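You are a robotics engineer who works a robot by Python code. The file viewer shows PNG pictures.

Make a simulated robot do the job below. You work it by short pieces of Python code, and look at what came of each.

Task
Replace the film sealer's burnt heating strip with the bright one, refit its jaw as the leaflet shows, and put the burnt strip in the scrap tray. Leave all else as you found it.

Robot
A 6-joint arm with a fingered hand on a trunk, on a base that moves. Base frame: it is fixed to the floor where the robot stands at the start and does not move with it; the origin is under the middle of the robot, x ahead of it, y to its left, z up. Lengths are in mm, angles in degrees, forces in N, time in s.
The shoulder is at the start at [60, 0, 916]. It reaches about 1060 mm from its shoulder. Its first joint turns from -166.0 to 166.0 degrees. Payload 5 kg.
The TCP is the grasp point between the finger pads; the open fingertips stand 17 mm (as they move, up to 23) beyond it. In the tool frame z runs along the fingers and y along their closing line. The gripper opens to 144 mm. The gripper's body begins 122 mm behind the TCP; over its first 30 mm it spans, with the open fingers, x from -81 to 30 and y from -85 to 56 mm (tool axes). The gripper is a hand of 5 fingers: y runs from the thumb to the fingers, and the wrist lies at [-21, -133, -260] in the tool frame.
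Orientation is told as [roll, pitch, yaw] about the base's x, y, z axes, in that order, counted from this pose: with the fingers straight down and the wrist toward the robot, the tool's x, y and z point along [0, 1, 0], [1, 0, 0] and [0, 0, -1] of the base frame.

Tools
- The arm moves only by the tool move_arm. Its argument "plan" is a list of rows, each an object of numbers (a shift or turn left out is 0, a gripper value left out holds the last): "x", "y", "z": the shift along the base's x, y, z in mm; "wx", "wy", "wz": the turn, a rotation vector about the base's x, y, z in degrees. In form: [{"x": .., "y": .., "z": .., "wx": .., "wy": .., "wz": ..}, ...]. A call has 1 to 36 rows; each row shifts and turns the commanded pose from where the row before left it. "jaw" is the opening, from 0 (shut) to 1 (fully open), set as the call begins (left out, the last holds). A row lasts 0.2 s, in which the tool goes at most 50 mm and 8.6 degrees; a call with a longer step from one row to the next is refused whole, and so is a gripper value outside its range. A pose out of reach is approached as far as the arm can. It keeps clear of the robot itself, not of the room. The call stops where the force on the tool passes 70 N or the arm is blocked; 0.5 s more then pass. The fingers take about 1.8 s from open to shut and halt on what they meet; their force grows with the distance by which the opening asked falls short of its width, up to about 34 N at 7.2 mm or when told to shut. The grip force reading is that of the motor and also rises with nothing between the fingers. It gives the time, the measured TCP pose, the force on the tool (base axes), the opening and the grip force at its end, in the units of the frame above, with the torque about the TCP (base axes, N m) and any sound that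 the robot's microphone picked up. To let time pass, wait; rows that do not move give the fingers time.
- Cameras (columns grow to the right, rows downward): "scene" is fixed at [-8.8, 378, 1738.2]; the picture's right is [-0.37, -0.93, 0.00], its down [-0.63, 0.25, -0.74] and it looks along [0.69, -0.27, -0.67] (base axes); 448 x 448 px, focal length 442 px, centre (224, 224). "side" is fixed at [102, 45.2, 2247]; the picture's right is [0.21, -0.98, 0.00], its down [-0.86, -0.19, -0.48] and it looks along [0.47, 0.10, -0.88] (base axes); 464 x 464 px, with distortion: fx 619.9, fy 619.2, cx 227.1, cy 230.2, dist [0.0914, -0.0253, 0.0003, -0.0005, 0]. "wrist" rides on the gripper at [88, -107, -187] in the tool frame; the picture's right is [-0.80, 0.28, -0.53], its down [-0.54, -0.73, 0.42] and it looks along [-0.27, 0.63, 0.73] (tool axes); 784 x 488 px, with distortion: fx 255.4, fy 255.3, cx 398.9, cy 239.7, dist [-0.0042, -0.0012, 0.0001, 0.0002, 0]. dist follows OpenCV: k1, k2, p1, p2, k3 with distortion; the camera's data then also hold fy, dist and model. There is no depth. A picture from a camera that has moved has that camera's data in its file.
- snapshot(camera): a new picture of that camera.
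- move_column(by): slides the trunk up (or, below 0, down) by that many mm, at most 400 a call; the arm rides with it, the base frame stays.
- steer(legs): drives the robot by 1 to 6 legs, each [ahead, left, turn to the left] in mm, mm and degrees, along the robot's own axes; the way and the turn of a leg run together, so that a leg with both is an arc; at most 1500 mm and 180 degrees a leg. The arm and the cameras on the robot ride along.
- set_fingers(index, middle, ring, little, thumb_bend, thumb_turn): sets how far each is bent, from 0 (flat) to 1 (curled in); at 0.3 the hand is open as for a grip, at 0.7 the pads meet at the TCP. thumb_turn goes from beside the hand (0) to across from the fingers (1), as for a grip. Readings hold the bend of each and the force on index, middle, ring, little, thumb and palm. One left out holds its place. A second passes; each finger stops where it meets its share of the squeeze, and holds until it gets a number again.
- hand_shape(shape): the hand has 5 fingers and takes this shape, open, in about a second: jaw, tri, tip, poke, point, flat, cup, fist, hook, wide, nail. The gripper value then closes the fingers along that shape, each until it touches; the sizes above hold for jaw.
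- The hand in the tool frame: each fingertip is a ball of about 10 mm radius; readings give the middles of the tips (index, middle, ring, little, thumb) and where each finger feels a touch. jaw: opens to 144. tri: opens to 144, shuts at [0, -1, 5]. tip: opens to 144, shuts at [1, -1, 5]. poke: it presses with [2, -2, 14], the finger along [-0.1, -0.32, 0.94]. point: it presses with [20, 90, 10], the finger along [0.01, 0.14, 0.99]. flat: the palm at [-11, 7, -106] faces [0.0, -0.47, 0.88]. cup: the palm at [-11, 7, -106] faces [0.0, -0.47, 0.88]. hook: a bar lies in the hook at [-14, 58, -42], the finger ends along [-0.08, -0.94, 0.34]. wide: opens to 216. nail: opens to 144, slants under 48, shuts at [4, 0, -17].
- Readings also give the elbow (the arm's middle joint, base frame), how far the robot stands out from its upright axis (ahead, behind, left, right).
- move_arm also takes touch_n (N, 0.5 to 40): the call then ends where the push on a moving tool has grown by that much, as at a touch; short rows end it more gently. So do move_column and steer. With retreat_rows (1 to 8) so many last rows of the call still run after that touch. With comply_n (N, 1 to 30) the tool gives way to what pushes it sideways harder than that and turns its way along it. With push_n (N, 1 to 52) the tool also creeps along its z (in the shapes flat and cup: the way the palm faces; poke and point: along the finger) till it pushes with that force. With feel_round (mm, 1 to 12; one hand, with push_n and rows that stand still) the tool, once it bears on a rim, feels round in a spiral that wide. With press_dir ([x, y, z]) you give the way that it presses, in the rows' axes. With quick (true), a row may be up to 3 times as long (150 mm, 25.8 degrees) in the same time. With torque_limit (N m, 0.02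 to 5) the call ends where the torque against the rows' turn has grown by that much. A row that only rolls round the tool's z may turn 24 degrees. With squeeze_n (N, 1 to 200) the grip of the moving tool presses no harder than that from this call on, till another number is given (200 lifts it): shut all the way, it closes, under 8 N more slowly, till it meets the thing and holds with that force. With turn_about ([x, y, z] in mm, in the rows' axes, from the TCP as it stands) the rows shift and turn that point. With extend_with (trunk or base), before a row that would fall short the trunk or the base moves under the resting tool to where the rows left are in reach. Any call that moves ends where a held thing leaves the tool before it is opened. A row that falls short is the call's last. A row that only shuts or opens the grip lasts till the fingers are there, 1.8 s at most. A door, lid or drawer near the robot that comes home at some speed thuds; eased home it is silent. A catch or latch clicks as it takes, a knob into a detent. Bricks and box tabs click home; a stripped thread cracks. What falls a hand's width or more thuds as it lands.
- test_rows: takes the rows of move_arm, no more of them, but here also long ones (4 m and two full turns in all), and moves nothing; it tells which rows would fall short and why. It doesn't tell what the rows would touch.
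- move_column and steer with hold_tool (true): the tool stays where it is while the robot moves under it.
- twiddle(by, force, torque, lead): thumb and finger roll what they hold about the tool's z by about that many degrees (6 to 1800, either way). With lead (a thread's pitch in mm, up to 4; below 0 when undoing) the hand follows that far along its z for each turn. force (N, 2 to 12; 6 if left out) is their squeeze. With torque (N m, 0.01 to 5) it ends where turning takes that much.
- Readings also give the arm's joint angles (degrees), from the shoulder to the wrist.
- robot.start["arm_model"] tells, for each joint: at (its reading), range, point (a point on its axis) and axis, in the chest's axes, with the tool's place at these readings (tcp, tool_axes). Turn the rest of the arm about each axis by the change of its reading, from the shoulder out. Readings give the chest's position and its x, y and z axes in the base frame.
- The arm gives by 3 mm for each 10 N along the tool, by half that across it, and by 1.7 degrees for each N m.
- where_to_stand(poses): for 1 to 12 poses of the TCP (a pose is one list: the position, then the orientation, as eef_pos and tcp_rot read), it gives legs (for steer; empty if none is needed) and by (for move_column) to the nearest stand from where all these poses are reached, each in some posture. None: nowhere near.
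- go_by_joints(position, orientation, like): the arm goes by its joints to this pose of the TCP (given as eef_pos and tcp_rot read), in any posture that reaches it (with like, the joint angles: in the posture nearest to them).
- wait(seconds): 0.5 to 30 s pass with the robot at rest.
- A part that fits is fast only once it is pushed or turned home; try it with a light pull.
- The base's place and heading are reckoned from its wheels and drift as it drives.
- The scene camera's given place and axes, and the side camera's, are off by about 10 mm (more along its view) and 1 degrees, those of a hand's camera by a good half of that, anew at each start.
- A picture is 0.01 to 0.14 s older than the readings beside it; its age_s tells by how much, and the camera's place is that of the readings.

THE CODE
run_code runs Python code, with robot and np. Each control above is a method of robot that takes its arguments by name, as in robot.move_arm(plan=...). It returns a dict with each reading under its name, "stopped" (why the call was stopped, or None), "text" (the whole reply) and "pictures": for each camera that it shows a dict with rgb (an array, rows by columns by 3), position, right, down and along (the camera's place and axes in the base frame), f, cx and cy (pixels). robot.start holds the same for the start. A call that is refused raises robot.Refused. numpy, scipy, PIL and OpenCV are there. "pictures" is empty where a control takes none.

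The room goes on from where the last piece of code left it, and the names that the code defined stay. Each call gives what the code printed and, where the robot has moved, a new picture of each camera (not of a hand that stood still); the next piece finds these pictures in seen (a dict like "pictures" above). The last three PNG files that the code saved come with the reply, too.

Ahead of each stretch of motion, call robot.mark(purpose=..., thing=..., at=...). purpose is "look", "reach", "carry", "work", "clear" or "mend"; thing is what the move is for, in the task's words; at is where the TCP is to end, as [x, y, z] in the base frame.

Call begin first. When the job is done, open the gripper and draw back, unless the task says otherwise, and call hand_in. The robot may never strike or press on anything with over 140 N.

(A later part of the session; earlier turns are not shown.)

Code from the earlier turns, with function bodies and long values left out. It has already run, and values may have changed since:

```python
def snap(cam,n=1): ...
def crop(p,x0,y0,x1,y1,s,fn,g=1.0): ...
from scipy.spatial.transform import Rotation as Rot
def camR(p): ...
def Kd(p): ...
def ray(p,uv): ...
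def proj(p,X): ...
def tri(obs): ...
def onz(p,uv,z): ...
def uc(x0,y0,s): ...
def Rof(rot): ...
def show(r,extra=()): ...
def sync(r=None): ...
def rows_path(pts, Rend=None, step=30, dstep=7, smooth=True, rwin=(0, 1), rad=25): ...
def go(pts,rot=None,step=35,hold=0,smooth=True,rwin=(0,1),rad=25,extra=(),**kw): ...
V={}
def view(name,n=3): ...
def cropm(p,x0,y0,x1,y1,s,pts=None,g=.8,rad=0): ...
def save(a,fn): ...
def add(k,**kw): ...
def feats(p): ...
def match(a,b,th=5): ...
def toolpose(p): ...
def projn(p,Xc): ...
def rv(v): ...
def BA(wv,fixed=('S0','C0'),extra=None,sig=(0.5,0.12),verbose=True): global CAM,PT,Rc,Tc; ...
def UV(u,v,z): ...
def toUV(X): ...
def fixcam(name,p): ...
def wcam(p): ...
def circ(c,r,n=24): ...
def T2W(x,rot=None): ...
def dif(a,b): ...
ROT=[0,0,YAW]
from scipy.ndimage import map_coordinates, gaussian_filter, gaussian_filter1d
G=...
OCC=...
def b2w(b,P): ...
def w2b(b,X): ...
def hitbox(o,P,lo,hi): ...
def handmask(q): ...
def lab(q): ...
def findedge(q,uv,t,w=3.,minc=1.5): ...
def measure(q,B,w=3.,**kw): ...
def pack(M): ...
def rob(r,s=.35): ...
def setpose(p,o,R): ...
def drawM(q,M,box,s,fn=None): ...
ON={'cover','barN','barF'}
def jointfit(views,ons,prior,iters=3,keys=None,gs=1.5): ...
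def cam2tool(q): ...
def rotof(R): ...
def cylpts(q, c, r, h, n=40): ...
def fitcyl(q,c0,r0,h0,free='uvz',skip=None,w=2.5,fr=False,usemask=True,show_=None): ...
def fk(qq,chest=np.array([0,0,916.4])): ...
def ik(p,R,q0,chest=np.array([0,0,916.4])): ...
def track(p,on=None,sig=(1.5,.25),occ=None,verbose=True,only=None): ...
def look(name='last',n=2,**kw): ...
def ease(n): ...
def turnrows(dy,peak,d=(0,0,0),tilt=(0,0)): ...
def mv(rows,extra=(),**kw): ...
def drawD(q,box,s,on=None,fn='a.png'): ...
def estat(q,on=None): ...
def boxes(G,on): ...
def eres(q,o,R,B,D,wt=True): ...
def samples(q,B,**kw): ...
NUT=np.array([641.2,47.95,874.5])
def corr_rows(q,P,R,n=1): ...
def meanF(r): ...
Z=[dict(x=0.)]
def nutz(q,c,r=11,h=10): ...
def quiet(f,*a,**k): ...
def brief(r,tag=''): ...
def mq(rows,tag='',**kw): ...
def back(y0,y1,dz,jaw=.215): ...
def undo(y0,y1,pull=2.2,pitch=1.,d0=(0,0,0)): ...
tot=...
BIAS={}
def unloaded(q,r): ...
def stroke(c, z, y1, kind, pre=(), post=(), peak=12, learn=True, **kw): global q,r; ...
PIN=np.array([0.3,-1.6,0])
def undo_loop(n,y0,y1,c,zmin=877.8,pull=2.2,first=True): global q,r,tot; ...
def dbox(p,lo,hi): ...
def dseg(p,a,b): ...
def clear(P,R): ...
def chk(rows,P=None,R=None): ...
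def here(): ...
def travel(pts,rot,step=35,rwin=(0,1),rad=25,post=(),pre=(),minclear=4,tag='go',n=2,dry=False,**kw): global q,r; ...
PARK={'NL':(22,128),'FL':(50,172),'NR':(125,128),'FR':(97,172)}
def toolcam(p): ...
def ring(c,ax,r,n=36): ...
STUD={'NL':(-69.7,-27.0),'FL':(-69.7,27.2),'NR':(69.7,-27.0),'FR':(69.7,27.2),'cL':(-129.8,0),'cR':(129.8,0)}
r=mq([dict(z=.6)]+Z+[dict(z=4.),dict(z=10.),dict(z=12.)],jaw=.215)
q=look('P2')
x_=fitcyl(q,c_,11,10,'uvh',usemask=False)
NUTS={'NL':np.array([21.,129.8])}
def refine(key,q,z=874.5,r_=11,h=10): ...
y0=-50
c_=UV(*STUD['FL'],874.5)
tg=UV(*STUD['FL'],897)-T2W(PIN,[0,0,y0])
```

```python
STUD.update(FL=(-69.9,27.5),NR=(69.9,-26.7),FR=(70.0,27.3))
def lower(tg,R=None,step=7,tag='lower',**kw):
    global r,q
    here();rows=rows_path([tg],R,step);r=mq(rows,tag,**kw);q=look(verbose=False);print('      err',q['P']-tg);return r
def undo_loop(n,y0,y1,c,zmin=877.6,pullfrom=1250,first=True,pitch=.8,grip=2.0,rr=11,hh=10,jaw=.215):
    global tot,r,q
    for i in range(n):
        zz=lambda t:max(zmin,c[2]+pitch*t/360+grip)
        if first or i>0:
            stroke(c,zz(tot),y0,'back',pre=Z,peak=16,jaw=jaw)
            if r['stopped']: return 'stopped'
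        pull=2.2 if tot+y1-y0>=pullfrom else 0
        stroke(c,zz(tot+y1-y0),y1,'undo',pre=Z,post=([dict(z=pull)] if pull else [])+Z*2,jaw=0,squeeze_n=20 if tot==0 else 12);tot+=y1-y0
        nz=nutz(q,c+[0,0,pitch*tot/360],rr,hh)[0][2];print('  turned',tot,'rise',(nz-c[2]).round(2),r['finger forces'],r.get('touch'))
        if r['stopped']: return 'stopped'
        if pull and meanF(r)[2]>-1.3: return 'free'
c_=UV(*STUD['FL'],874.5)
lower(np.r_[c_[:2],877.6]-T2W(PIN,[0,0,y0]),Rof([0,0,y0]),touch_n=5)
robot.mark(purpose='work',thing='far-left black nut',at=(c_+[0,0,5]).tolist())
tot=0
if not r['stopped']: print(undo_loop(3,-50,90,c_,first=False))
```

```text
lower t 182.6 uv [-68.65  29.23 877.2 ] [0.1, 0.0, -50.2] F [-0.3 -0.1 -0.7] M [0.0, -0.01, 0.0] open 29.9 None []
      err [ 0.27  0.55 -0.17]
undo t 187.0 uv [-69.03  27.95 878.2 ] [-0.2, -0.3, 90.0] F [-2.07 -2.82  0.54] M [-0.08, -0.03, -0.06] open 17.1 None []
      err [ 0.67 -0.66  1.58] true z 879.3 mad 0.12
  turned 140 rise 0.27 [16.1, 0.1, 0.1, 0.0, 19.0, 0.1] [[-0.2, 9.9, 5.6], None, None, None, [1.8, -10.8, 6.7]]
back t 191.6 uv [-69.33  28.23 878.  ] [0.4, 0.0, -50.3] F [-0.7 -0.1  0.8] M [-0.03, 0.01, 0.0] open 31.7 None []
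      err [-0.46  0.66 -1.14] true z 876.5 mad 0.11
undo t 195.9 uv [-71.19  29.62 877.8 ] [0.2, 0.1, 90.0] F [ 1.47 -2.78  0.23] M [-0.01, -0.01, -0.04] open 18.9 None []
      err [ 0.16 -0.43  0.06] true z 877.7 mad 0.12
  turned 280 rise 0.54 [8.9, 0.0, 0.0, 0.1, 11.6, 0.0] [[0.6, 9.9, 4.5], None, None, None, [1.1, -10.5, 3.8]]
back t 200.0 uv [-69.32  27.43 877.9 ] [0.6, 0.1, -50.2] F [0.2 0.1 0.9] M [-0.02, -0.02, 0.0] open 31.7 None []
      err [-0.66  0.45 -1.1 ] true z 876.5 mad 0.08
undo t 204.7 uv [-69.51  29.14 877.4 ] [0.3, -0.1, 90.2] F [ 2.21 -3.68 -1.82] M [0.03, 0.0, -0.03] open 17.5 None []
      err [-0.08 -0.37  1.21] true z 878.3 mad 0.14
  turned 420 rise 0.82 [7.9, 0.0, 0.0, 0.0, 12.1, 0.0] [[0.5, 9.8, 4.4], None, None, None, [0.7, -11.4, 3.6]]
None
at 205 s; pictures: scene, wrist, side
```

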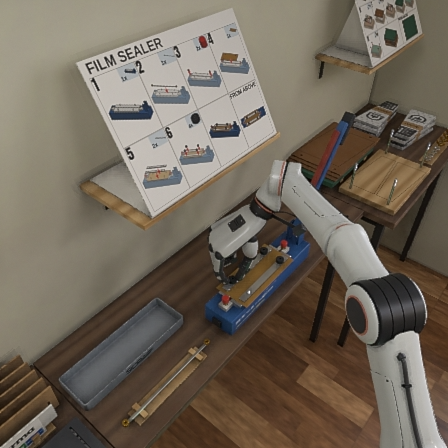

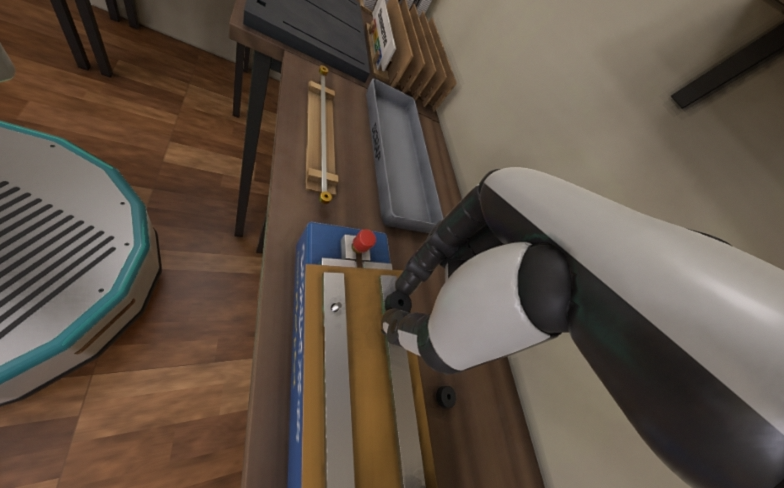

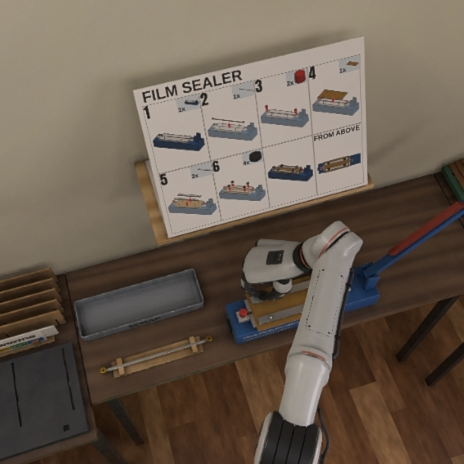

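```python
res=undo_loop(10,-50,90,c_,pitch=.7,pullfrom=1390,grip=1.8);print(res)
save(cropm(q,310,240,460,350,8,fitcyl.U,g=.6),'a.png')
```

```text
back t 209.3 uv [-68.3  27.2 877.9] [0.6, 0.1, -50.1] F [-0.5  0.  -0.2] M [-0.05, 0.04, 0.01] open 31.7 None []
      err [ 0.38 -0.23 -0.58] true z 877.0 mad 0.09
undo t 213.9 uv [-70.97  28.58 877.7 ] [0.5, 0.2, 89.6] F [ 0.47 -1.83  0.18] M [0.01, -0.01, -0.07] open 17.3 None []
      err [-0.19 -0.03  0.49] true z 878.1 mad 0.11
  turned 560 rise 1.0 [9.4, 0.0, 0.1, 0.0, 11.5, 0.0] [[0.8, 9.0, 4.6], None, None, None, [-0.5, -11.8, 3.6]]
back t 218.2 uv [-69.16  27.91 877.1 ] [0.8, 0.0, -49.9] F [0.4 0.2 1.2] M [-0.01, 0.01, 0.01] open 28.8 None []
      err [-0.06  0.1  -0.68] true z 876.9 mad 0.11
undo t 222.7 uv [-69.58  28.6  877.7 ] [0.3, 0.3, 89.8] F [-1.93 -0.93  0.45] M [0.02, 0.0, -0.02] open 16.7 None []
      err [ 1.37 -0.52  0.24] true z 878.0 mad 0.12
  turned 700 rise 1.38 [9.7, 0.1, 0.0, 0.0, 11.2, 0.1] [[1.2, 9.8, 6.2], None, None, None, [1.9, -12.1, 4.5]]
back t 227.0 uv [-68.3  27.2 879.3] [0.3, -0.1, -50.1] F [ 0.  -0.1 -0.3] M [-0.03, 0.02, 0.02] open 30.1 None []
      err [-0.14 -0.18  0.66] true z 878.3 mad 0.11
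undo t 231.4 uv [-70.37  28.01 876.9 ] [0.0, -0.1, 90.1] F [ 3.5  -3.9   3.21] M [0.01, -0.02, 0.02] open 15.9 None []
      err [-1.07  0.43 -0.25] true z 878.6 mad 0.12
  turned 840 rise 1.49 [9.4, 0.0, 0.0, 0.1, 13.1, 0.0] [[0.7, 9.2, 5.3], None, None, None, [0.7, -11.7, 3.8]]
back t 237.1 uv [-69.63  27.49 878.1 ] [0.7, 0.0, -50.1] F [-0.7 -0.3 -0.4] M [0.03, -0.01, 0.0] open 29.4 None []
      err [ 0.54  0.53 -0.47] true z 877.5 mad 0.09
undo t 241.8 uv [-70.02  27.82 877.9 ] [0.6, -0.1, 89.8] F [ 0.81 -2.05 -0.25] M [0.03, 0.02, -0.01] open 17.6 None []
      err [-0.33 -0.17  0.11] true z 878.2 mad 0.13
  turned 980 rise 1.81 [9.7, 0.0, 0.0, 0.0, 11.1, 0.0] [[1.4, 8.7, 5.5], None, None, None, [1.2, -11.6, 4.0]]
back t 246.0 uv [-68.72  27.89 878.1 ] [0.5, 0.2, -50.3] F [ 0.2 -0.9 -0.3] M [0.02, 0.05, -0.04] open 31.0 None []
      err [ 0.16  0.11 -0.39] true z 877.8 mad 0.1
undo t 250.6 uv [-71.09  28.76 878.9 ] [0.3, -0.1, 90.5] F [ 2.7  -2.45  0.25] M [0.0, -0.02, -0.01] open 15.8 None []
      err [-0.62  1.01  0.86] true z 879.4 mad 0.11
  turned 1120 rise 2.15 [9.1, 0.0, 0.0, 0.1, 11.5, 0.1] [[0.7, 7.4, 5.9], None, None, None, [0.7, -12.5, 4.3]]
back t 254.7 uv [-68.09  25.94 877.9 ] [0.8, 0.1, -50.5] F [-0.2  0.2 -0.1] M [-0.04, -0.03, 0.01] open 31.0 None []
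      err [-0.92 -1.06 -1.2 ] true z 877.3 mad 0.1
undo t 259.3 uv [-69.3   29.71 878.4 ] [0.3, 0.2, 90.1] F [ 1.87 -2.39  0.27] M [-0.01, 0.01, -0.04] open 16.1 None []
      err [ 0.59 -0.09  0.4 ] true z 879.2 mad 0.14
  turned 1260 rise 2.43 [9.2, 0.0, 0.0, 0.0, 12.1, 0.0] [[0.3, 9.1, 6.1], None, None, None, [0.7, -11.9, 4.2]]
back t 263.4 uv [-69.22  28.63 879.9 ] [0.7, 0.3, -50.1] F [ 0.1 -0.6  0. ] M [0.04, -0.01, 0.03] open 32.5 None []
      err [ 0.33  0.58 -0.54] true z 878.2 mad 0.11
undo t 268.3 uv [-70.09  28.31 878.7 ] [0.5, 0.1, 90.2] F [ 3.04  0.89 -1.81] M [0.02, -0.04, -0.01] open 16.8 None []
      err [-0.96 -0.43 -0.76] true z 879.9 mad 0.12
  turned 1400 rise 2.64 [11.1, 0.0, 0.0, 0.1, 10.2, 0.0] [[-0.1, 8.8, 6.0], None, None, None, [0.4, -12.2, 3.9]]
back t 272.5 uv [-67.42  27.96 882.4 ] [0.8, 0.1, -50.6] F [ 0.1 -1.   0. ] M [0.01, -0.01, -0.03] open 32.8 None []
      err [ 0.07 -0.45  2.32] true z 881.3 mad 0.1
undo t 277.4 uv [-71.55  28.56 882.4 ] [0.6, 0.0, 89.9] F [ 0.14 -0.14  2.53] M [-0.03, 0.0, -0.01] open 18.7 None []
      err [ 0.43  0.29 -0.21] true z 882.0 mad 0.12
  turned 1540 rise 3.59 [10.5, 0.0, 0.0, 0.0, 11.0, 0.0] [[-0.4, 8.3, 4.3], None, None, None, [-0.6, -11.5, 5.1]]
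free
at 277 s; pictures: scene, wrist, side, a.png
```

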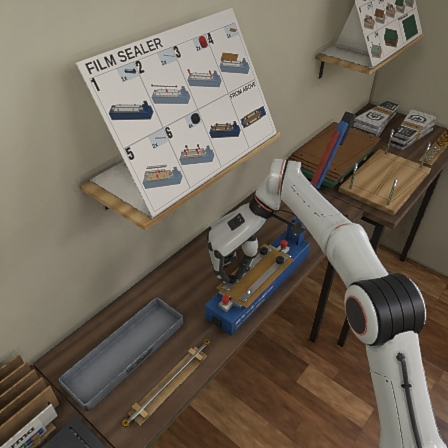

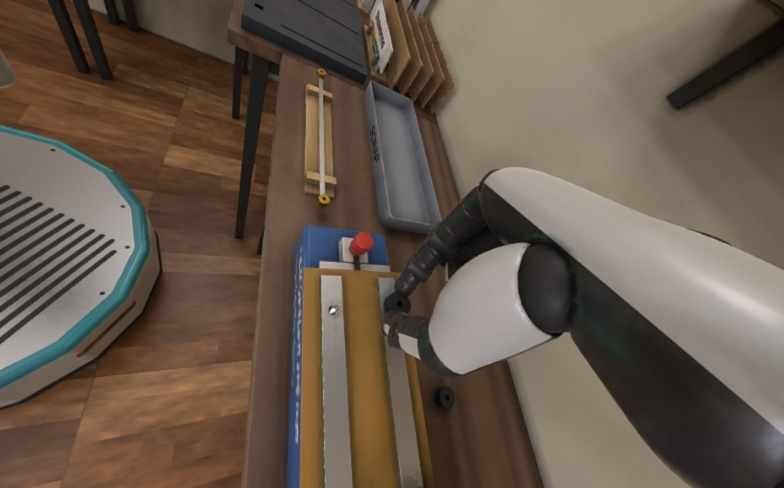

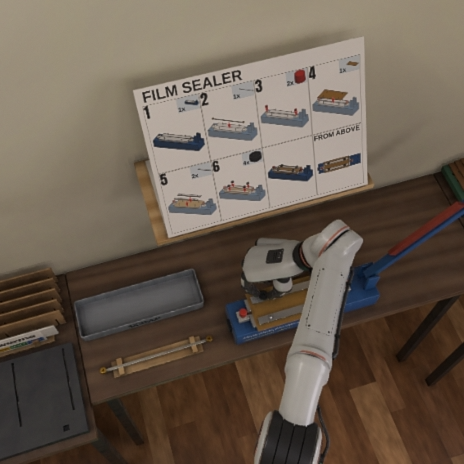

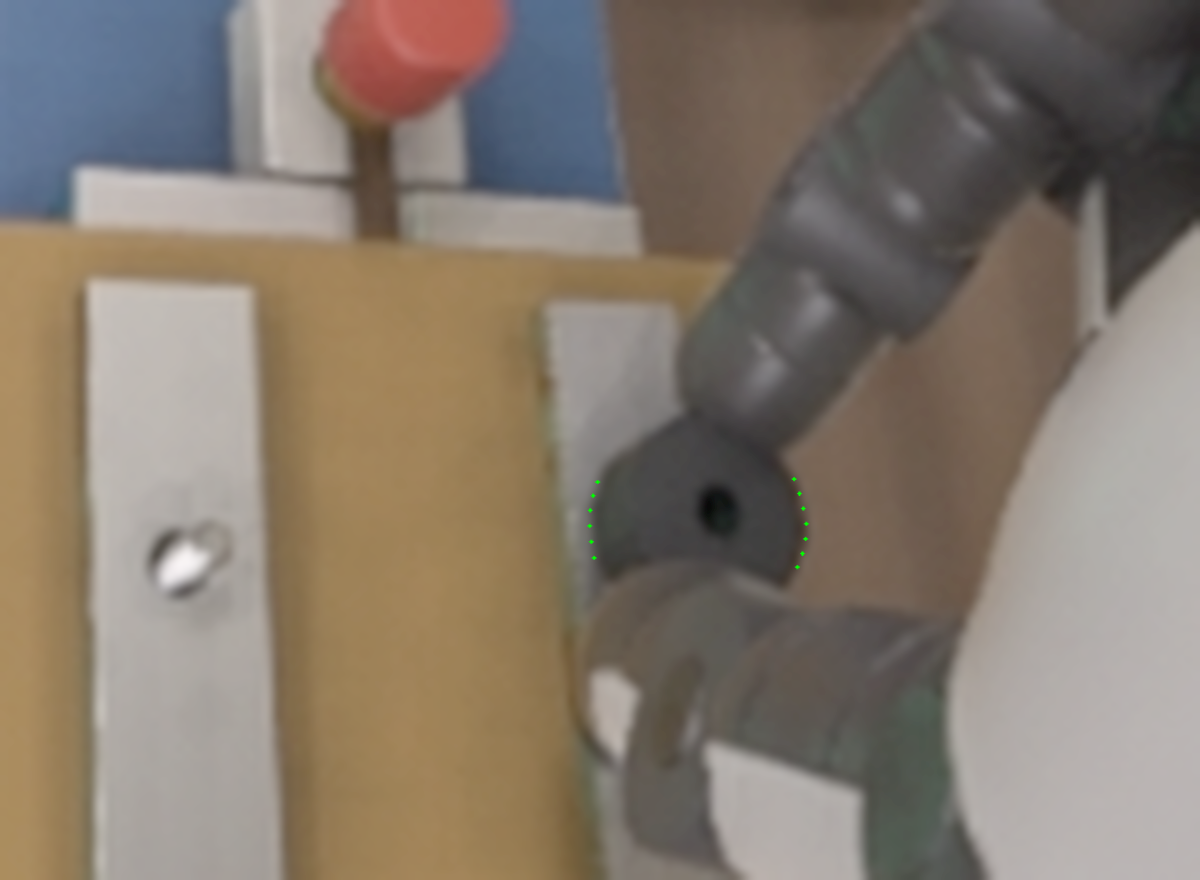

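```python
def holepx(p):
    g=gaussian_filter(p['rgb'][290:316,388:412].astype(float).mean(2),1.0);g2=gaussian_filter(g,3)-g
    iy,ix=np.unravel_index(np.argmax(g2[5:-5,5:-5]),(16,14));iy+=5;ix+=5
    w_=np.maximum(0,g2[iy-3:iy+4,ix-3:ix+4]-.3*g2[iy,ix]);yy,xx=np.mgrid[iy-3:iy+4,ix-3:ix+4];return np.array([388+(w_*xx).sum()/w_.sum(),290+(w_*yy).sum()/w_.sum()])
def lifttest(dz=3.):
    global r,q
    h0=holepx(q);z0=q['P'][2];r=mq([dict(z=dz/2)]*2+Z*2,'lift',touch_n=7);q=look(verbose=False);h1=holepx(q)
    print('hole px',h0,h1,'moved',h1-h0,'dz',q['P'][2]-z0,r.get('touch'));return np.linalg.norm(h1-h0)
lifttest()
save(cropm(q,310,240,460,350,8,g=.6),'a.png')
```

```text
lift t 279.0 uv [-71.43  28.38 884.1 ] [0.5, 0.2, 89.9] F [ 0.1  -1.45 -0.39] M [-0.08, 0.02, 0.01] open 16.3 None []
hole px [399.11 303.3 ] [398.01 304.21] moved [-1.1   0.91] dz 2.023270138800285 [[0.5, 8.3, 7.6], None, None, None, [1.3, -13.6, 6.2]]
at 279 s; pictures: scene, wrist, side, a.png
```

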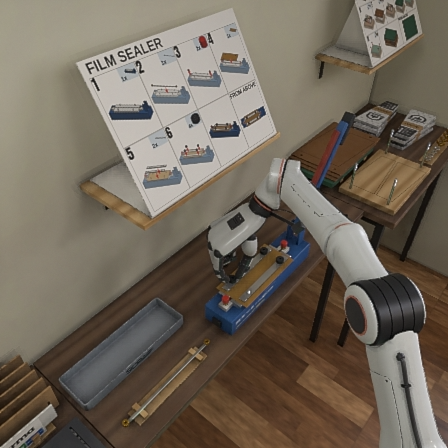

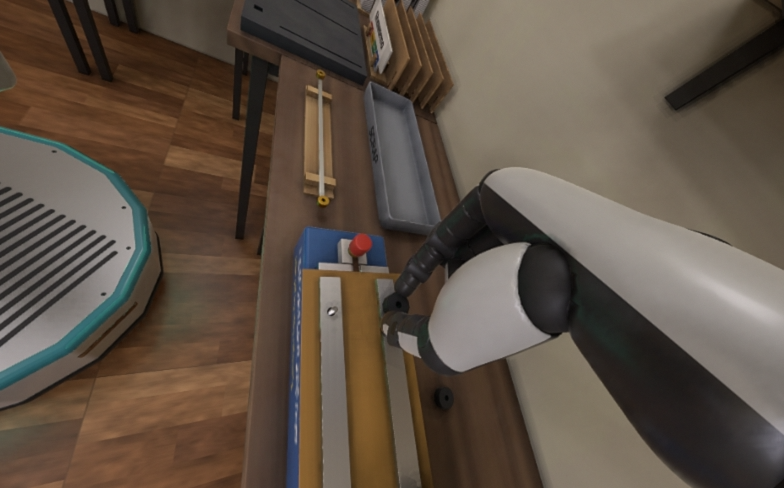

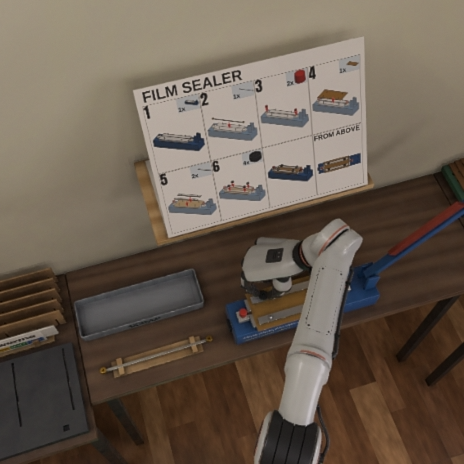

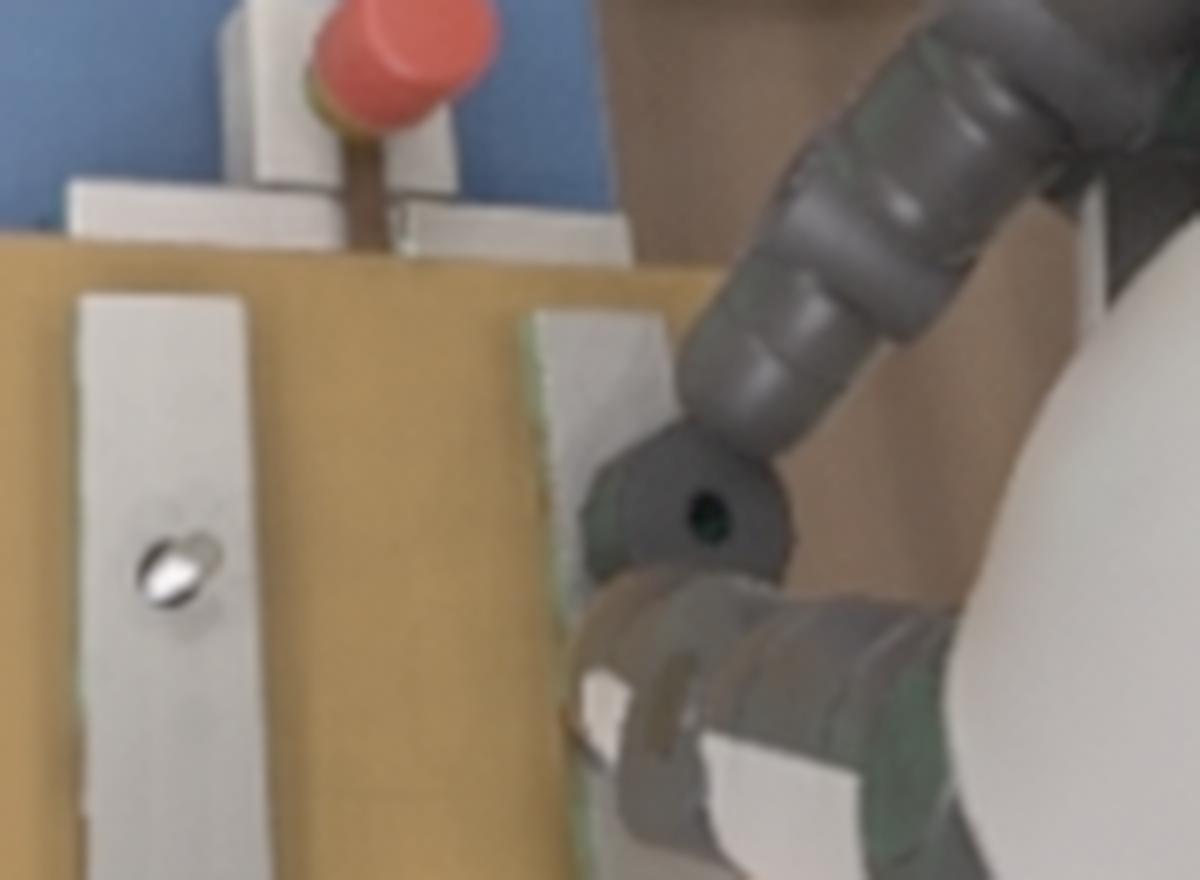

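```python
def undo_loop(n,y0,y1,c,zmin=877.6,pullfrom=1250,first=True,pitch=.7,grip=.5,rr=11,hh=10,jaw=.215):
    global tot,r,q
    for i in range(n):
        zz=lambda t:max(zmin,c[2]+pitch*t/360+grip)
        if first or i>0:
            stroke(c,zz(tot),y0,'back',pre=Z,peak=16,jaw=jaw,learn=tot<pullfrom)
            if r['stopped']: return 'stopped'
        pull=2.5 if tot+y1-y0>=pullfrom else 0
        ez=zz(tot)-q['P'][2]
        pre=[dict(z=float(ez))]+Z if ez<-1 else Z
        stroke(c,q['P'][2]+(ez if ez<-1 else 0)+pitch*(y1-y0)/360 if pull else zz(tot+y1-y0),y1,'undo',pre=pre,post=([dict(z=pull)] if pull else [])+Z*2,jaw=0,squeeze_n=20 if tot==0 else 12,learn=not pull);tot+=y1-y0
        nz=nutz(q,c+[0,0,pitch*tot/360],rr,hh)[0][2];print('  turned',tot,'rise',(nz-c[2]).round(2),r['finger forces'][::4])
        if r['stopped']: return 'stopped'
        if pull and meanF(r)[2]>-1.3: return 'free'
for k in BIAS: BIAS[k][2]=0
res=undo_loop(2,-50,90,c_,pullfrom=1390);print(res)
if res=='free': lifttest()
save(cropm(q,310,240,460,350,8,g=.6),'a.png')
```

```text
back t 283.2 uv [-68.06  27.64 876.7 ] [0.6, 0.0, -50.0] F [ 0.3  0.6 -0.1] M [0.0, 0.02, 0.0] open 31.7 None []
      err [ 0.43 -0.1  -1.62] true z 876.4 mad 0.09
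undo t 287.7 uv [-71.    29.74 879.6 ] [0.2, 0.2, 90.0] F [ 0.15 -2.02 -0.25] M [-0.01, -0.02, 0.02] open 16.8 None []
      err [0.28 0.13 0.7 ] true z 879.8 mad 0.13
  turned 1680 rise 5.98 [9.0, 11.8]
free
lift t 288.7 uv [-73.27  29.18 882.9 ] [0.3, 0.0, 89.9] F [ 0.24 -0.07  0.21] M [0.02, 0.0, -0.01] open 16.8 None []
hole px [402.62 300.65] [402.69 300.41] moved [ 0.07 -0.23] dz 3.6569977638675937 [[-0.6, 10.8, 5.3], None, None, None, [0.7, -11.4, 3.8]]
at 289 s; pictures: scene, wrist, side, a.png
```

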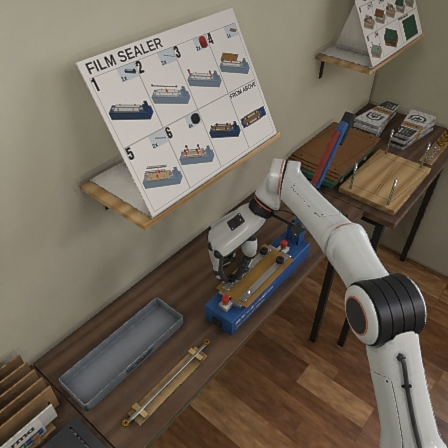

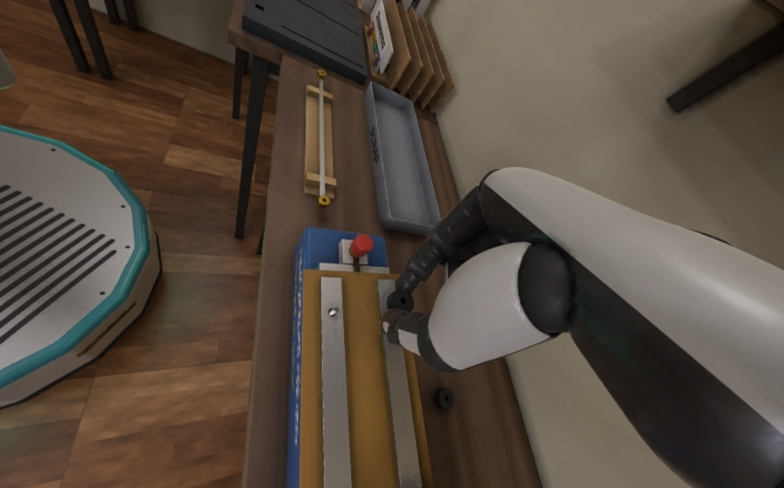

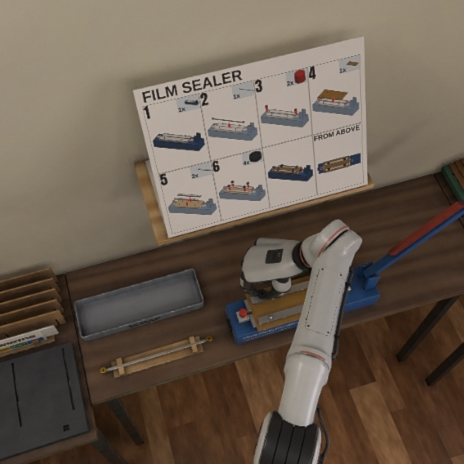

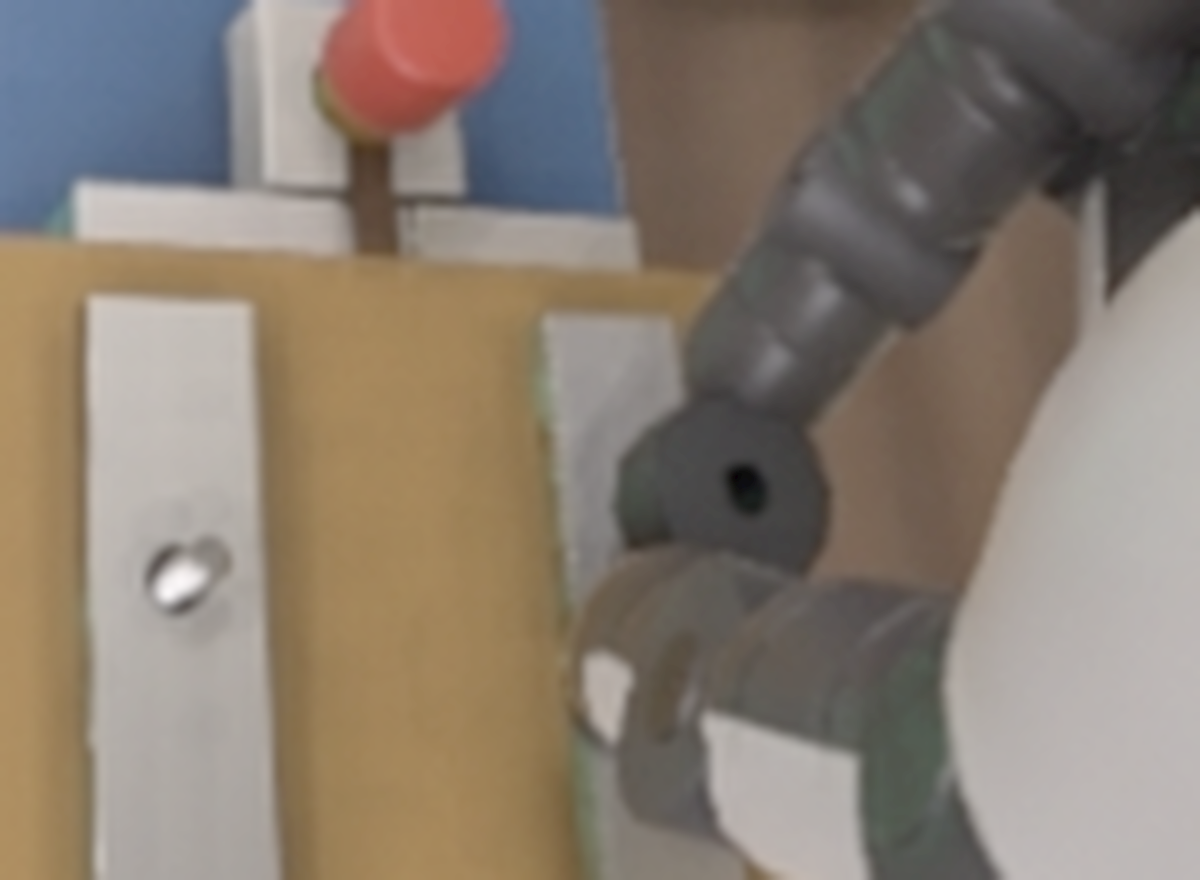

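```python
PARK.update(FL=(55,170),FR=(100,170),NR=(133,128))
def setdown(dz,touch=3.,fine=1.5,coarse=0):
    global r,q
    rows=([dict(z=-coarse/3)]*3 if coarse else [])+[dict(z=-fine)]*int(np.ceil(dz/fine))
    r=mq(rows,'down',touch_n=touch);q=look(verbose=False);print('      true',toUV(q['P']),r['finger forces'][::4],r.get('touch'));return r
OCC.pop('nut-11');OCC['studFL']=([-73,24,855],[-66,31,868])
u_,v_=PARK['FL'];tg=UV(u_,v_,812)-T2W(PIN)
robot.mark(purpose='carry',thing='far-left black nut',at=(tg-[0,0,15]).tolist())
travel([q['P']+[0,0,20],UV(-30,35,903),UV(35,108,893),UV(u_,v_-4,832),tg],ROT,step=26,rwin=(.03,.38))
setdown(13,coarse=q['P'][2]-803)
save(cropm(q,310,240,460,350,8,g=.5),'a.png')
```

```text
rows 32 clear {'shelf': 7, 'leaf': 30, 'wall': 33}
go t 295.5 uv [ 57.46 171.33 812.2 ] [0.4, 0.0, 29.0] F [ 0.8  0.2 -0.5] M [-0.02, -0.01, 0.01] open 16.8 None []
  track uv [ 57.41 172.58 810.83] rot [ 0.38  0.27 29.18] vs read [ 1.07  0.65 -1.37] n 65 mad 0.04 out 0.0
      err [ 1.88 -1.36 -1.17]
down t 298.0 uv [ 55.38 171.92 798.  ] [0.4, 0.1, 29.0] F [0.  0.  0.9] M [-0.04, 0.01, -0.03] open 17.6 stopped in row 10: the force on the tool changed by as much as was asked; the commanded pose now lies on the row's line, as far along as the tool got ["stopped in row 10: the force on the tool changed by as much as was asked; the commanded pose now lies on the row's line, as far along as the tool got"]
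      true [ 55.24 172.85 797.12] [11.2, 12.4] [[-0.4, 10.0, 5.1], None, None, None, [0.5, -12.5, 4.8]]
at 298 s; pictures: scene, wrist, side, a.png
```

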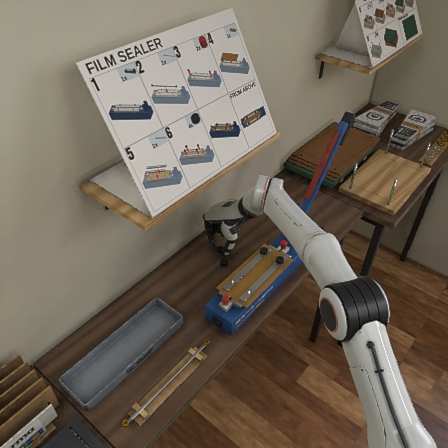

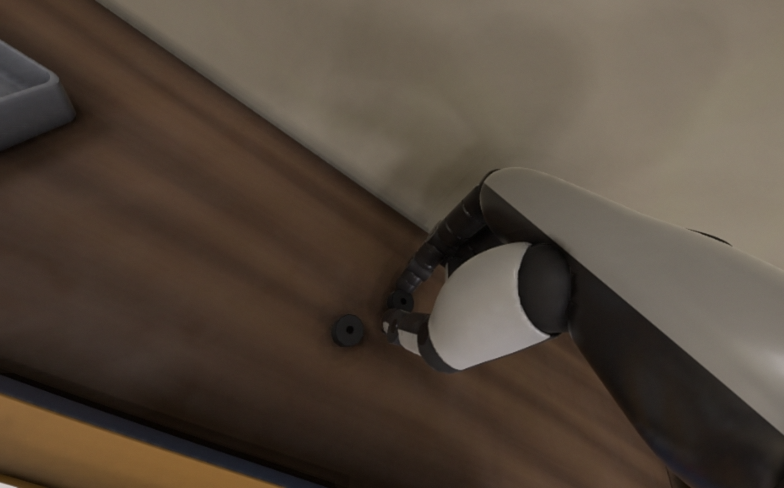

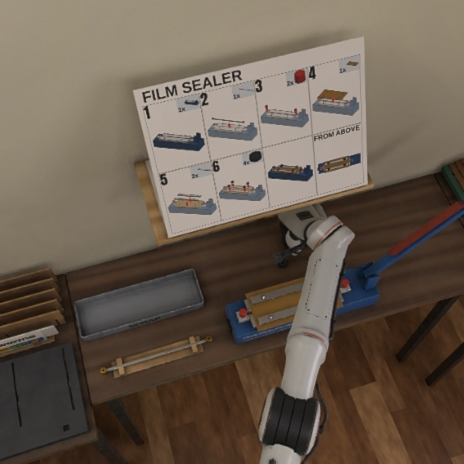

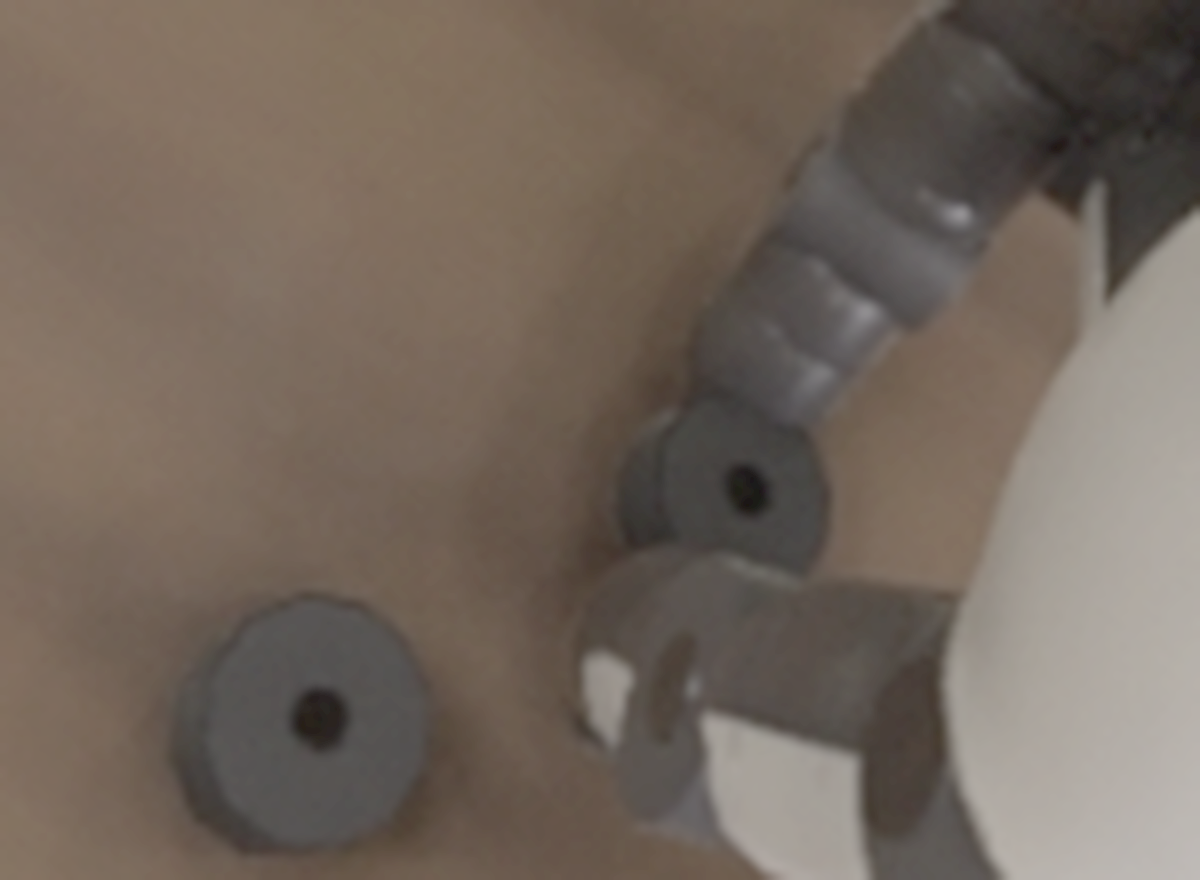

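```python
def release(key,name,lift=26,jaw=.215,r_=11,h=10,ztop=798.):
    global r,q
    P=q['P']+q['Rt']@PIN
    robot.mark(purpose='clear',thing=name,at=(q['P']+[0,0,lift]).tolist())
    r=mq([dict(z=.5)]+Z+[dict(z=lift*.15),dict(z=lift*.4),dict(z=lift*.45)],'release',jaw=jaw);q=look('rel'+key,3)
    x_=fitcyl(q,np.r_[P[:2],ztop],r_,h,'uvh',usemask=False);print(key,'parked',toUV(x_[0][:3]),x_[0][3:],x_[1:]);NUTS[key]=toUV(x_[0][:3])[:2]
    save(cropm(q,310,240,480,370,6,fitcyl.U,g=.5),'a.png')
release('FL','far-left black nut')
y0=-70;c_=UV(*STUD['NR'],874.5);tg=UV(*STUD['NR'],896)-T2W(PIN,[0,0,y0])
robot.mark(purpose='reach',thing='near-right black nut',at=(tg-[0,0,19]).tolist())
travel([UV(55,150,838),UV(45,108,895),UV(45,20,908),tg],[0,0,y0],step=26,rwin=(.42,1))
refine('NR',q)
```

```text
release t 300.3 uv [ 56.01 170.99 825.1 ] [0.3, 0.0, 29.1] F [ 1.1 -0.2 -0.2] M [0.01, 0.0, 0.0] open 31.7 None []
  track uv [ 56.22 170.74 826.31] rot [ 0.29  0.23 29.13] vs read [-0.11 -0.3   1.21] n 73 mad 0.12 out 0.0
FL parked [ 55.52 168.95 798.  ] [11.    9.98] (34, np.float64(0.07362840852447101))
rows 31 clear {'shelf': 12, 'leaf': 33, 'wall': 35, 'jaw': 38}
go t 306.9 uv [ 72.47 -26.99 894.  ] [-0.1, -0.2, -70.0] F [-0.6  0.3  0.6] M [-0.02, 0.03, -0.02] open 32.3 None []
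  track uv [ 71.67 -26.62 894.08] rot [ -0.35  -0.15 -69.88] vs read [-0.06  0.88  0.08] n 143 mad 0.12 out 0.08
      err [ 0.67  0.1  -1.92]
   NR [ 70.27 -26.17 874.5 ] (21, np.float64(0.07096292099069748))
at 307 s; pictures: scene, wrist, side, a.png
```

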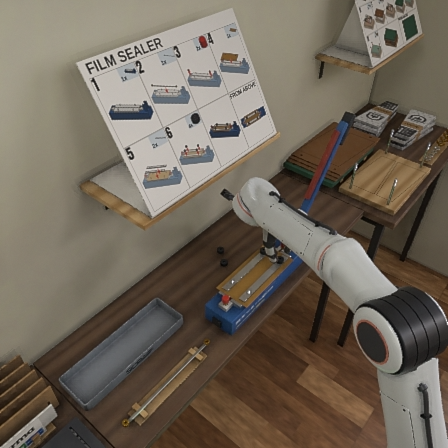

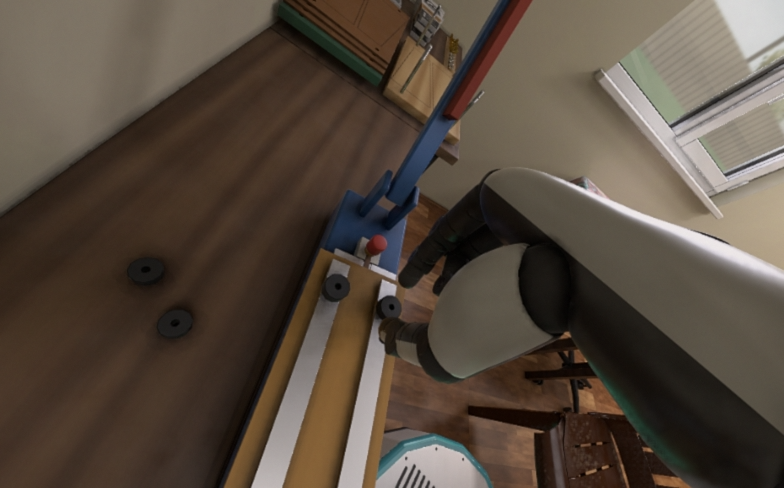

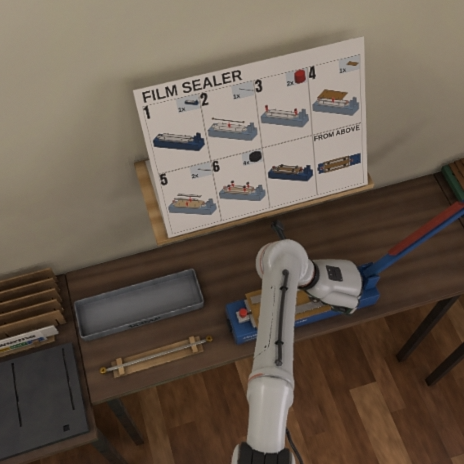

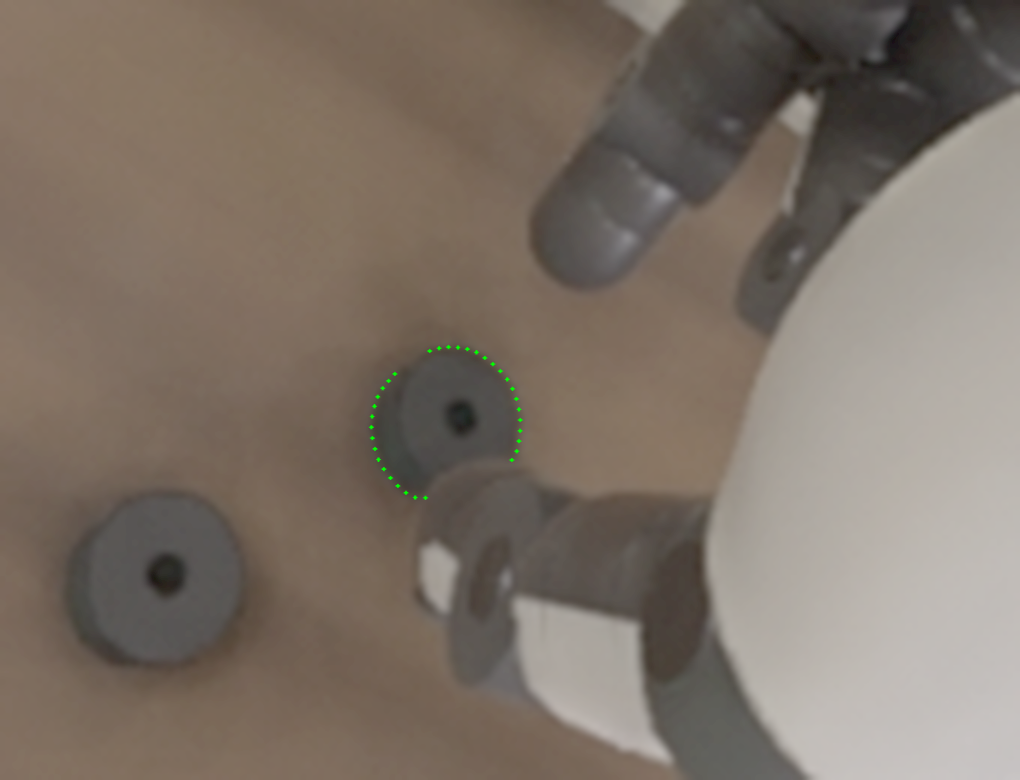

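```python
for k in ('NL','FL'):
    x_=fitcyl(q,UV(*NUTS[k],798),11,10,'uv');print(k,toUV(x_[0][:3]),x_[1:])
CAM['T1']=q;V['T1']=V['last']
STUD['NR']=(70.1,-26.5);c_=UV(*STUD['NR'],874.5);BIAS={}
lower(np.r_[c_[:2],877.6]-T2W(PIN,[0,0,y0]),Rof([0,0,y0]),touch_n=5)
robot.mark(purpose='work',thing='near-right black nut',at=(c_+[0,0,5]).tolist())
tot=0
if not r['stopped']: print(undo_loop(3,-70,85,c_,first=False))
```

```text
NL [ 21.2  129.32 798.  ] (40, np.float64(0.1652691115321425))
FL [ 54.48 170.2  798.  ] (40, np.float64(0.1280906437528472))
lower t 308.1 uv [ 70.17 -27.2  877.5 ] [0.4, -0.2, -70.1] F [-0.5 -0.2  1.6] M [-0.01, 0.01, 0.01] open 32.3 None []
      err [ 0.02  0.19 -0.44]
undo t 312.9 uv [ 70.3  -24.52 877.8 ] [0.0, -0.1, 84.8] F [ 3.   -2.28 -0.12] M [-0.04, -0.09, -0.05] open 17.2 None []
      err [ 0.62 -2.08  0.84] true z 878.4 mad 0.11
  turned 155 rise 0.56 [16.0, 17.7]
back t 318.0 uv [ 72.5  -26.32 878.1 ] [0.5, -0.1, -70.0] F [0.3 0.2 0.8] M [-0.09, -0.03, 0.01] open 30.8 None []
      err [ 1.23 -2.08 -0.09] true z 877.5 mad 0.1
undo t 322.8 uv [ 67.15 -25.85 877.2 ] [0.0, 0.0, 84.9] F [ 3.6  -7.42  2.14] M [-0.03, -0.01, -0.02] open 17.3 None []
      err [-1.62  1.17 -0.58] true z 877.7 mad 0.12
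  turned 310 rise 0.57 [7.0, 13.2]
back t 328.5 uv [ 68.71 -24.89 878.  ] [0.4, -0.1, -70.3] F [ 0.2 -0.5  0.2] M [-0.01, -0.01, 0.02] open 29.7 None []
      err [-0.57  3.48  0.14] true z 877.7 mad 0.11
undo t 333.5 uv [ 70.54 -26.95 875.6 ] [-0.2, 0.2, 85.3] F [-4.   -4.91  0.99] M [0.0, 0.0, -0.04] open 21.3 None []
      err [ 0.63 -2.56 -0.27] true z 877.6 mad 0.12
  turned 465 rise 0.74 [6.5, 12.0]
None
at 334 s; pictures: scene, wrist, side
```

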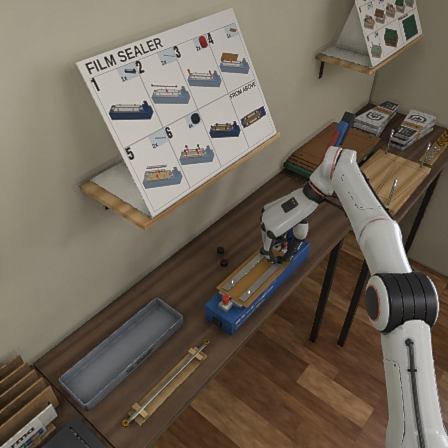

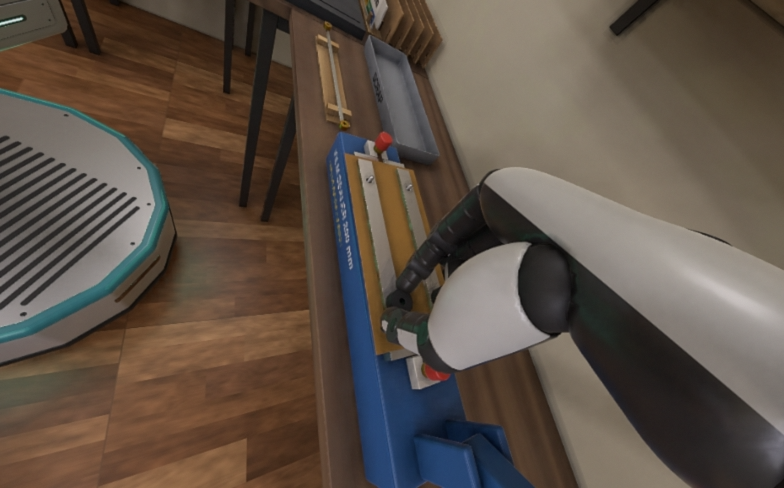

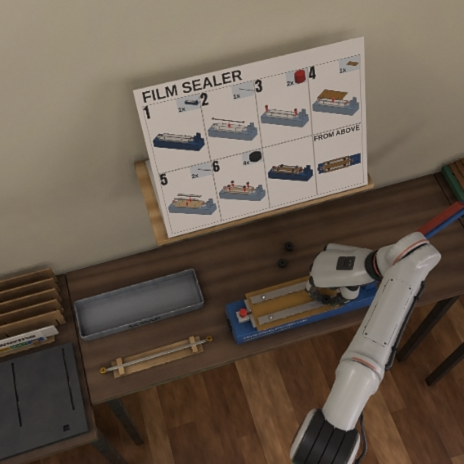

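```python
SE={}
def sreset():
    SE.clear();SE['C']=unloaded(q,r).copy();SE['E']={round(rotof(q['Rt'])[2]/20):np.zeros(3)};SE['n']={}
def stroke(c,z,y1,kind,pre=(),post=(),peak=12,learn=True,**kw):
    global q,r
    y0=rotof(q['Rt'])[2];tg=np.r_[c[:2],z]-T2W(PIN,[0,0,y1]);k0,k1=round(y0/20),round(y1/20)
    E=SE['E'].get(k1,SE['E'].get(k0,np.zeros(3)))
    sm=lambda rows:np.sum([[x_.get(k,0) for k in 'xyz'] for x_ in rows],0) if len(rows) else np.zeros(3)
    tl=Rot.from_matrix(Rof([0,0,y0])@q['Rt'].T).as_rotvec(degrees=True)
    pre=[dict(x_) for x_ in pre]
    if np.linalg.norm(tl[:2])>.7 and kind=='back': pre=pre+[dict(wx=float(tl[0]),wy=float(tl[1]))]
    d=tg-E-SE['C']-sm(pre)
    rows=pre+turnrows(y1-y0,peak,d=d)+list(post)
    r=mq(rows,kind,**kw);q=look(verbose=False)
    if r['stopped']: sreset();return r
    SE['C']=SE['C']+sm(rows);e=unloaded(q,r)-SE['C']
    n=SE['n'][k1]=SE['n'].get(k1,0)+1;g=max(.3,1/(n+.3))*np.array([1,1,1 if learn else 0])
    SE['E'][k1]=E+g*(e-E)
    print('      err',e-E,'true z',q['P'][2].round(1),'mad',np.median(np.abs(eres(q,q['position'],camR(q),boxes(G,ON),q['D'],False))).round(2))
    return r
def undo_loop(n,y0,y1,c,zmin=877.6,pullfrom=1540,first=True,pitch=.7,grip=.3,rr=11,hh=10,jaw=.215):
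    global tot,r,q
    for i in range(n):
        zz=lambda t:max(zmin,c[2]+pitch*t/360+grip)
        if first or i>0:
            stroke(c,zz(tot),y0,'back',pre=Z,peak=16,jaw=jaw)
            if r['stopped']: return 'stopped'
        pull=2.7 if tot+y1-y0>=pullfrom else 0
        stroke(c,zz(tot+y1-y0),y1,'undo',pre=Z,post=([dict(z=pull)] if pull else [])+Z*2,jaw=0,squeeze_n=20 if tot==0 else 12,learn=not pull);tot+=y1-y0
        nz=nutz(q,c+[0,0,pitch*tot/360],rr,hh)[0][2];print('  turned',tot,'rise',(nz-c[2]).round(2),r['finger forces'][::4])
        if r['stopped']: return 'stopped'
        if pull and meanF(r)[2]>-1.3: return 'free'
sreset();SE['n'][round(85/20)]=1
print(undo_loop(4,-70,85,c_))
```

```text
back t 338.5 uv [ 68.09 -25.8  877.1 ] [0.5, -0.2, -70.3] F [-0.7 -0.2  1. ] M [0.01, 0.0, -0.01] open 34.1 None []
      err [-0.7   3.42 -0.73] true z 876.9 mad 0.12
undo t 343.3 uv [ 68.54 -26.63 877.3 ] [0.1, -0.1, 85.2] F [-1.62 -5.72  2.62] M [-0.04, -0.02, -0.03] open 18.6 None []
      err [-0.56 -0.51 -0.91] true z 877.5 mad 0.12
  turned 620 rise 1.07 [7.6, 13.5]
back t 349.0 uv [ 72.07 -27.91 877.1 ] [0.6, -0.3, -70.2] F [0.8 0.9 1.5] M [0.05, 0.03, -0.01] open 31.1 None []
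      err [-1.53 -0.61 -0.31] true z 877.3 mad 0.12
undo t 353.8 uv [ 69.92 -26.02 876.9 ] [-0.1, 0.0, 85.2] F [ 5.22 -2.74  0.6 ] M [0.01, -0.05, -0.01] open 18.6 None []
      err [-0.36 -0.48  0.32] true z 878.1 mad 0.13
  turned 775 rise 1.47 [8.7, 10.6]
back t 359.4 uv [ 72.   -28.45 876.6 ] [0.6, -0.2, -70.3] F [ 0.1 -0.3  1.1] M [0.0, -0.02, 0.01] open 32.8 None []
      err [-0.62 -0.09 -0.08] true z 877.5 mad 0.13
undo t 364.4 uv [ 68.37 -25.5  877.9 ] [-0.1, -0.4, 85.1] F [ 3.5  -5.31  1.19] M [-0.07, -0.03, -0.01] open 20.3 None []
      err [-0.64  0.1  -0.18] true z 877.8 mad 0.12
  turned 930 rise 1.72 [6.5, 12.2]
back t 369.2 uv [ 71.98 -26.84 878.  ] [0.6, -0.1, -69.9] F [0.  0.4 0.8] M [-0.01, 0.02, -0.01] open 31.3 None []
      err [-0.61 -0.69 -0.03] true z 877.6 mad 0.11
undo t 374.0 uv [ 68.77 -25.61 877.4 ] [0.2, 0.0, 85.0] F [ 1.75 -3.64  0.  ] M [-0.02, 0.02, 0.0] open 20.7 None []
      err [-0.17 -0.07  0.27] true z 877.9 mad 0.11
  turned 1085 rise 2.28 [7.5, 11.2]
None
at 374 s; pictures: scene, wrist, side
```

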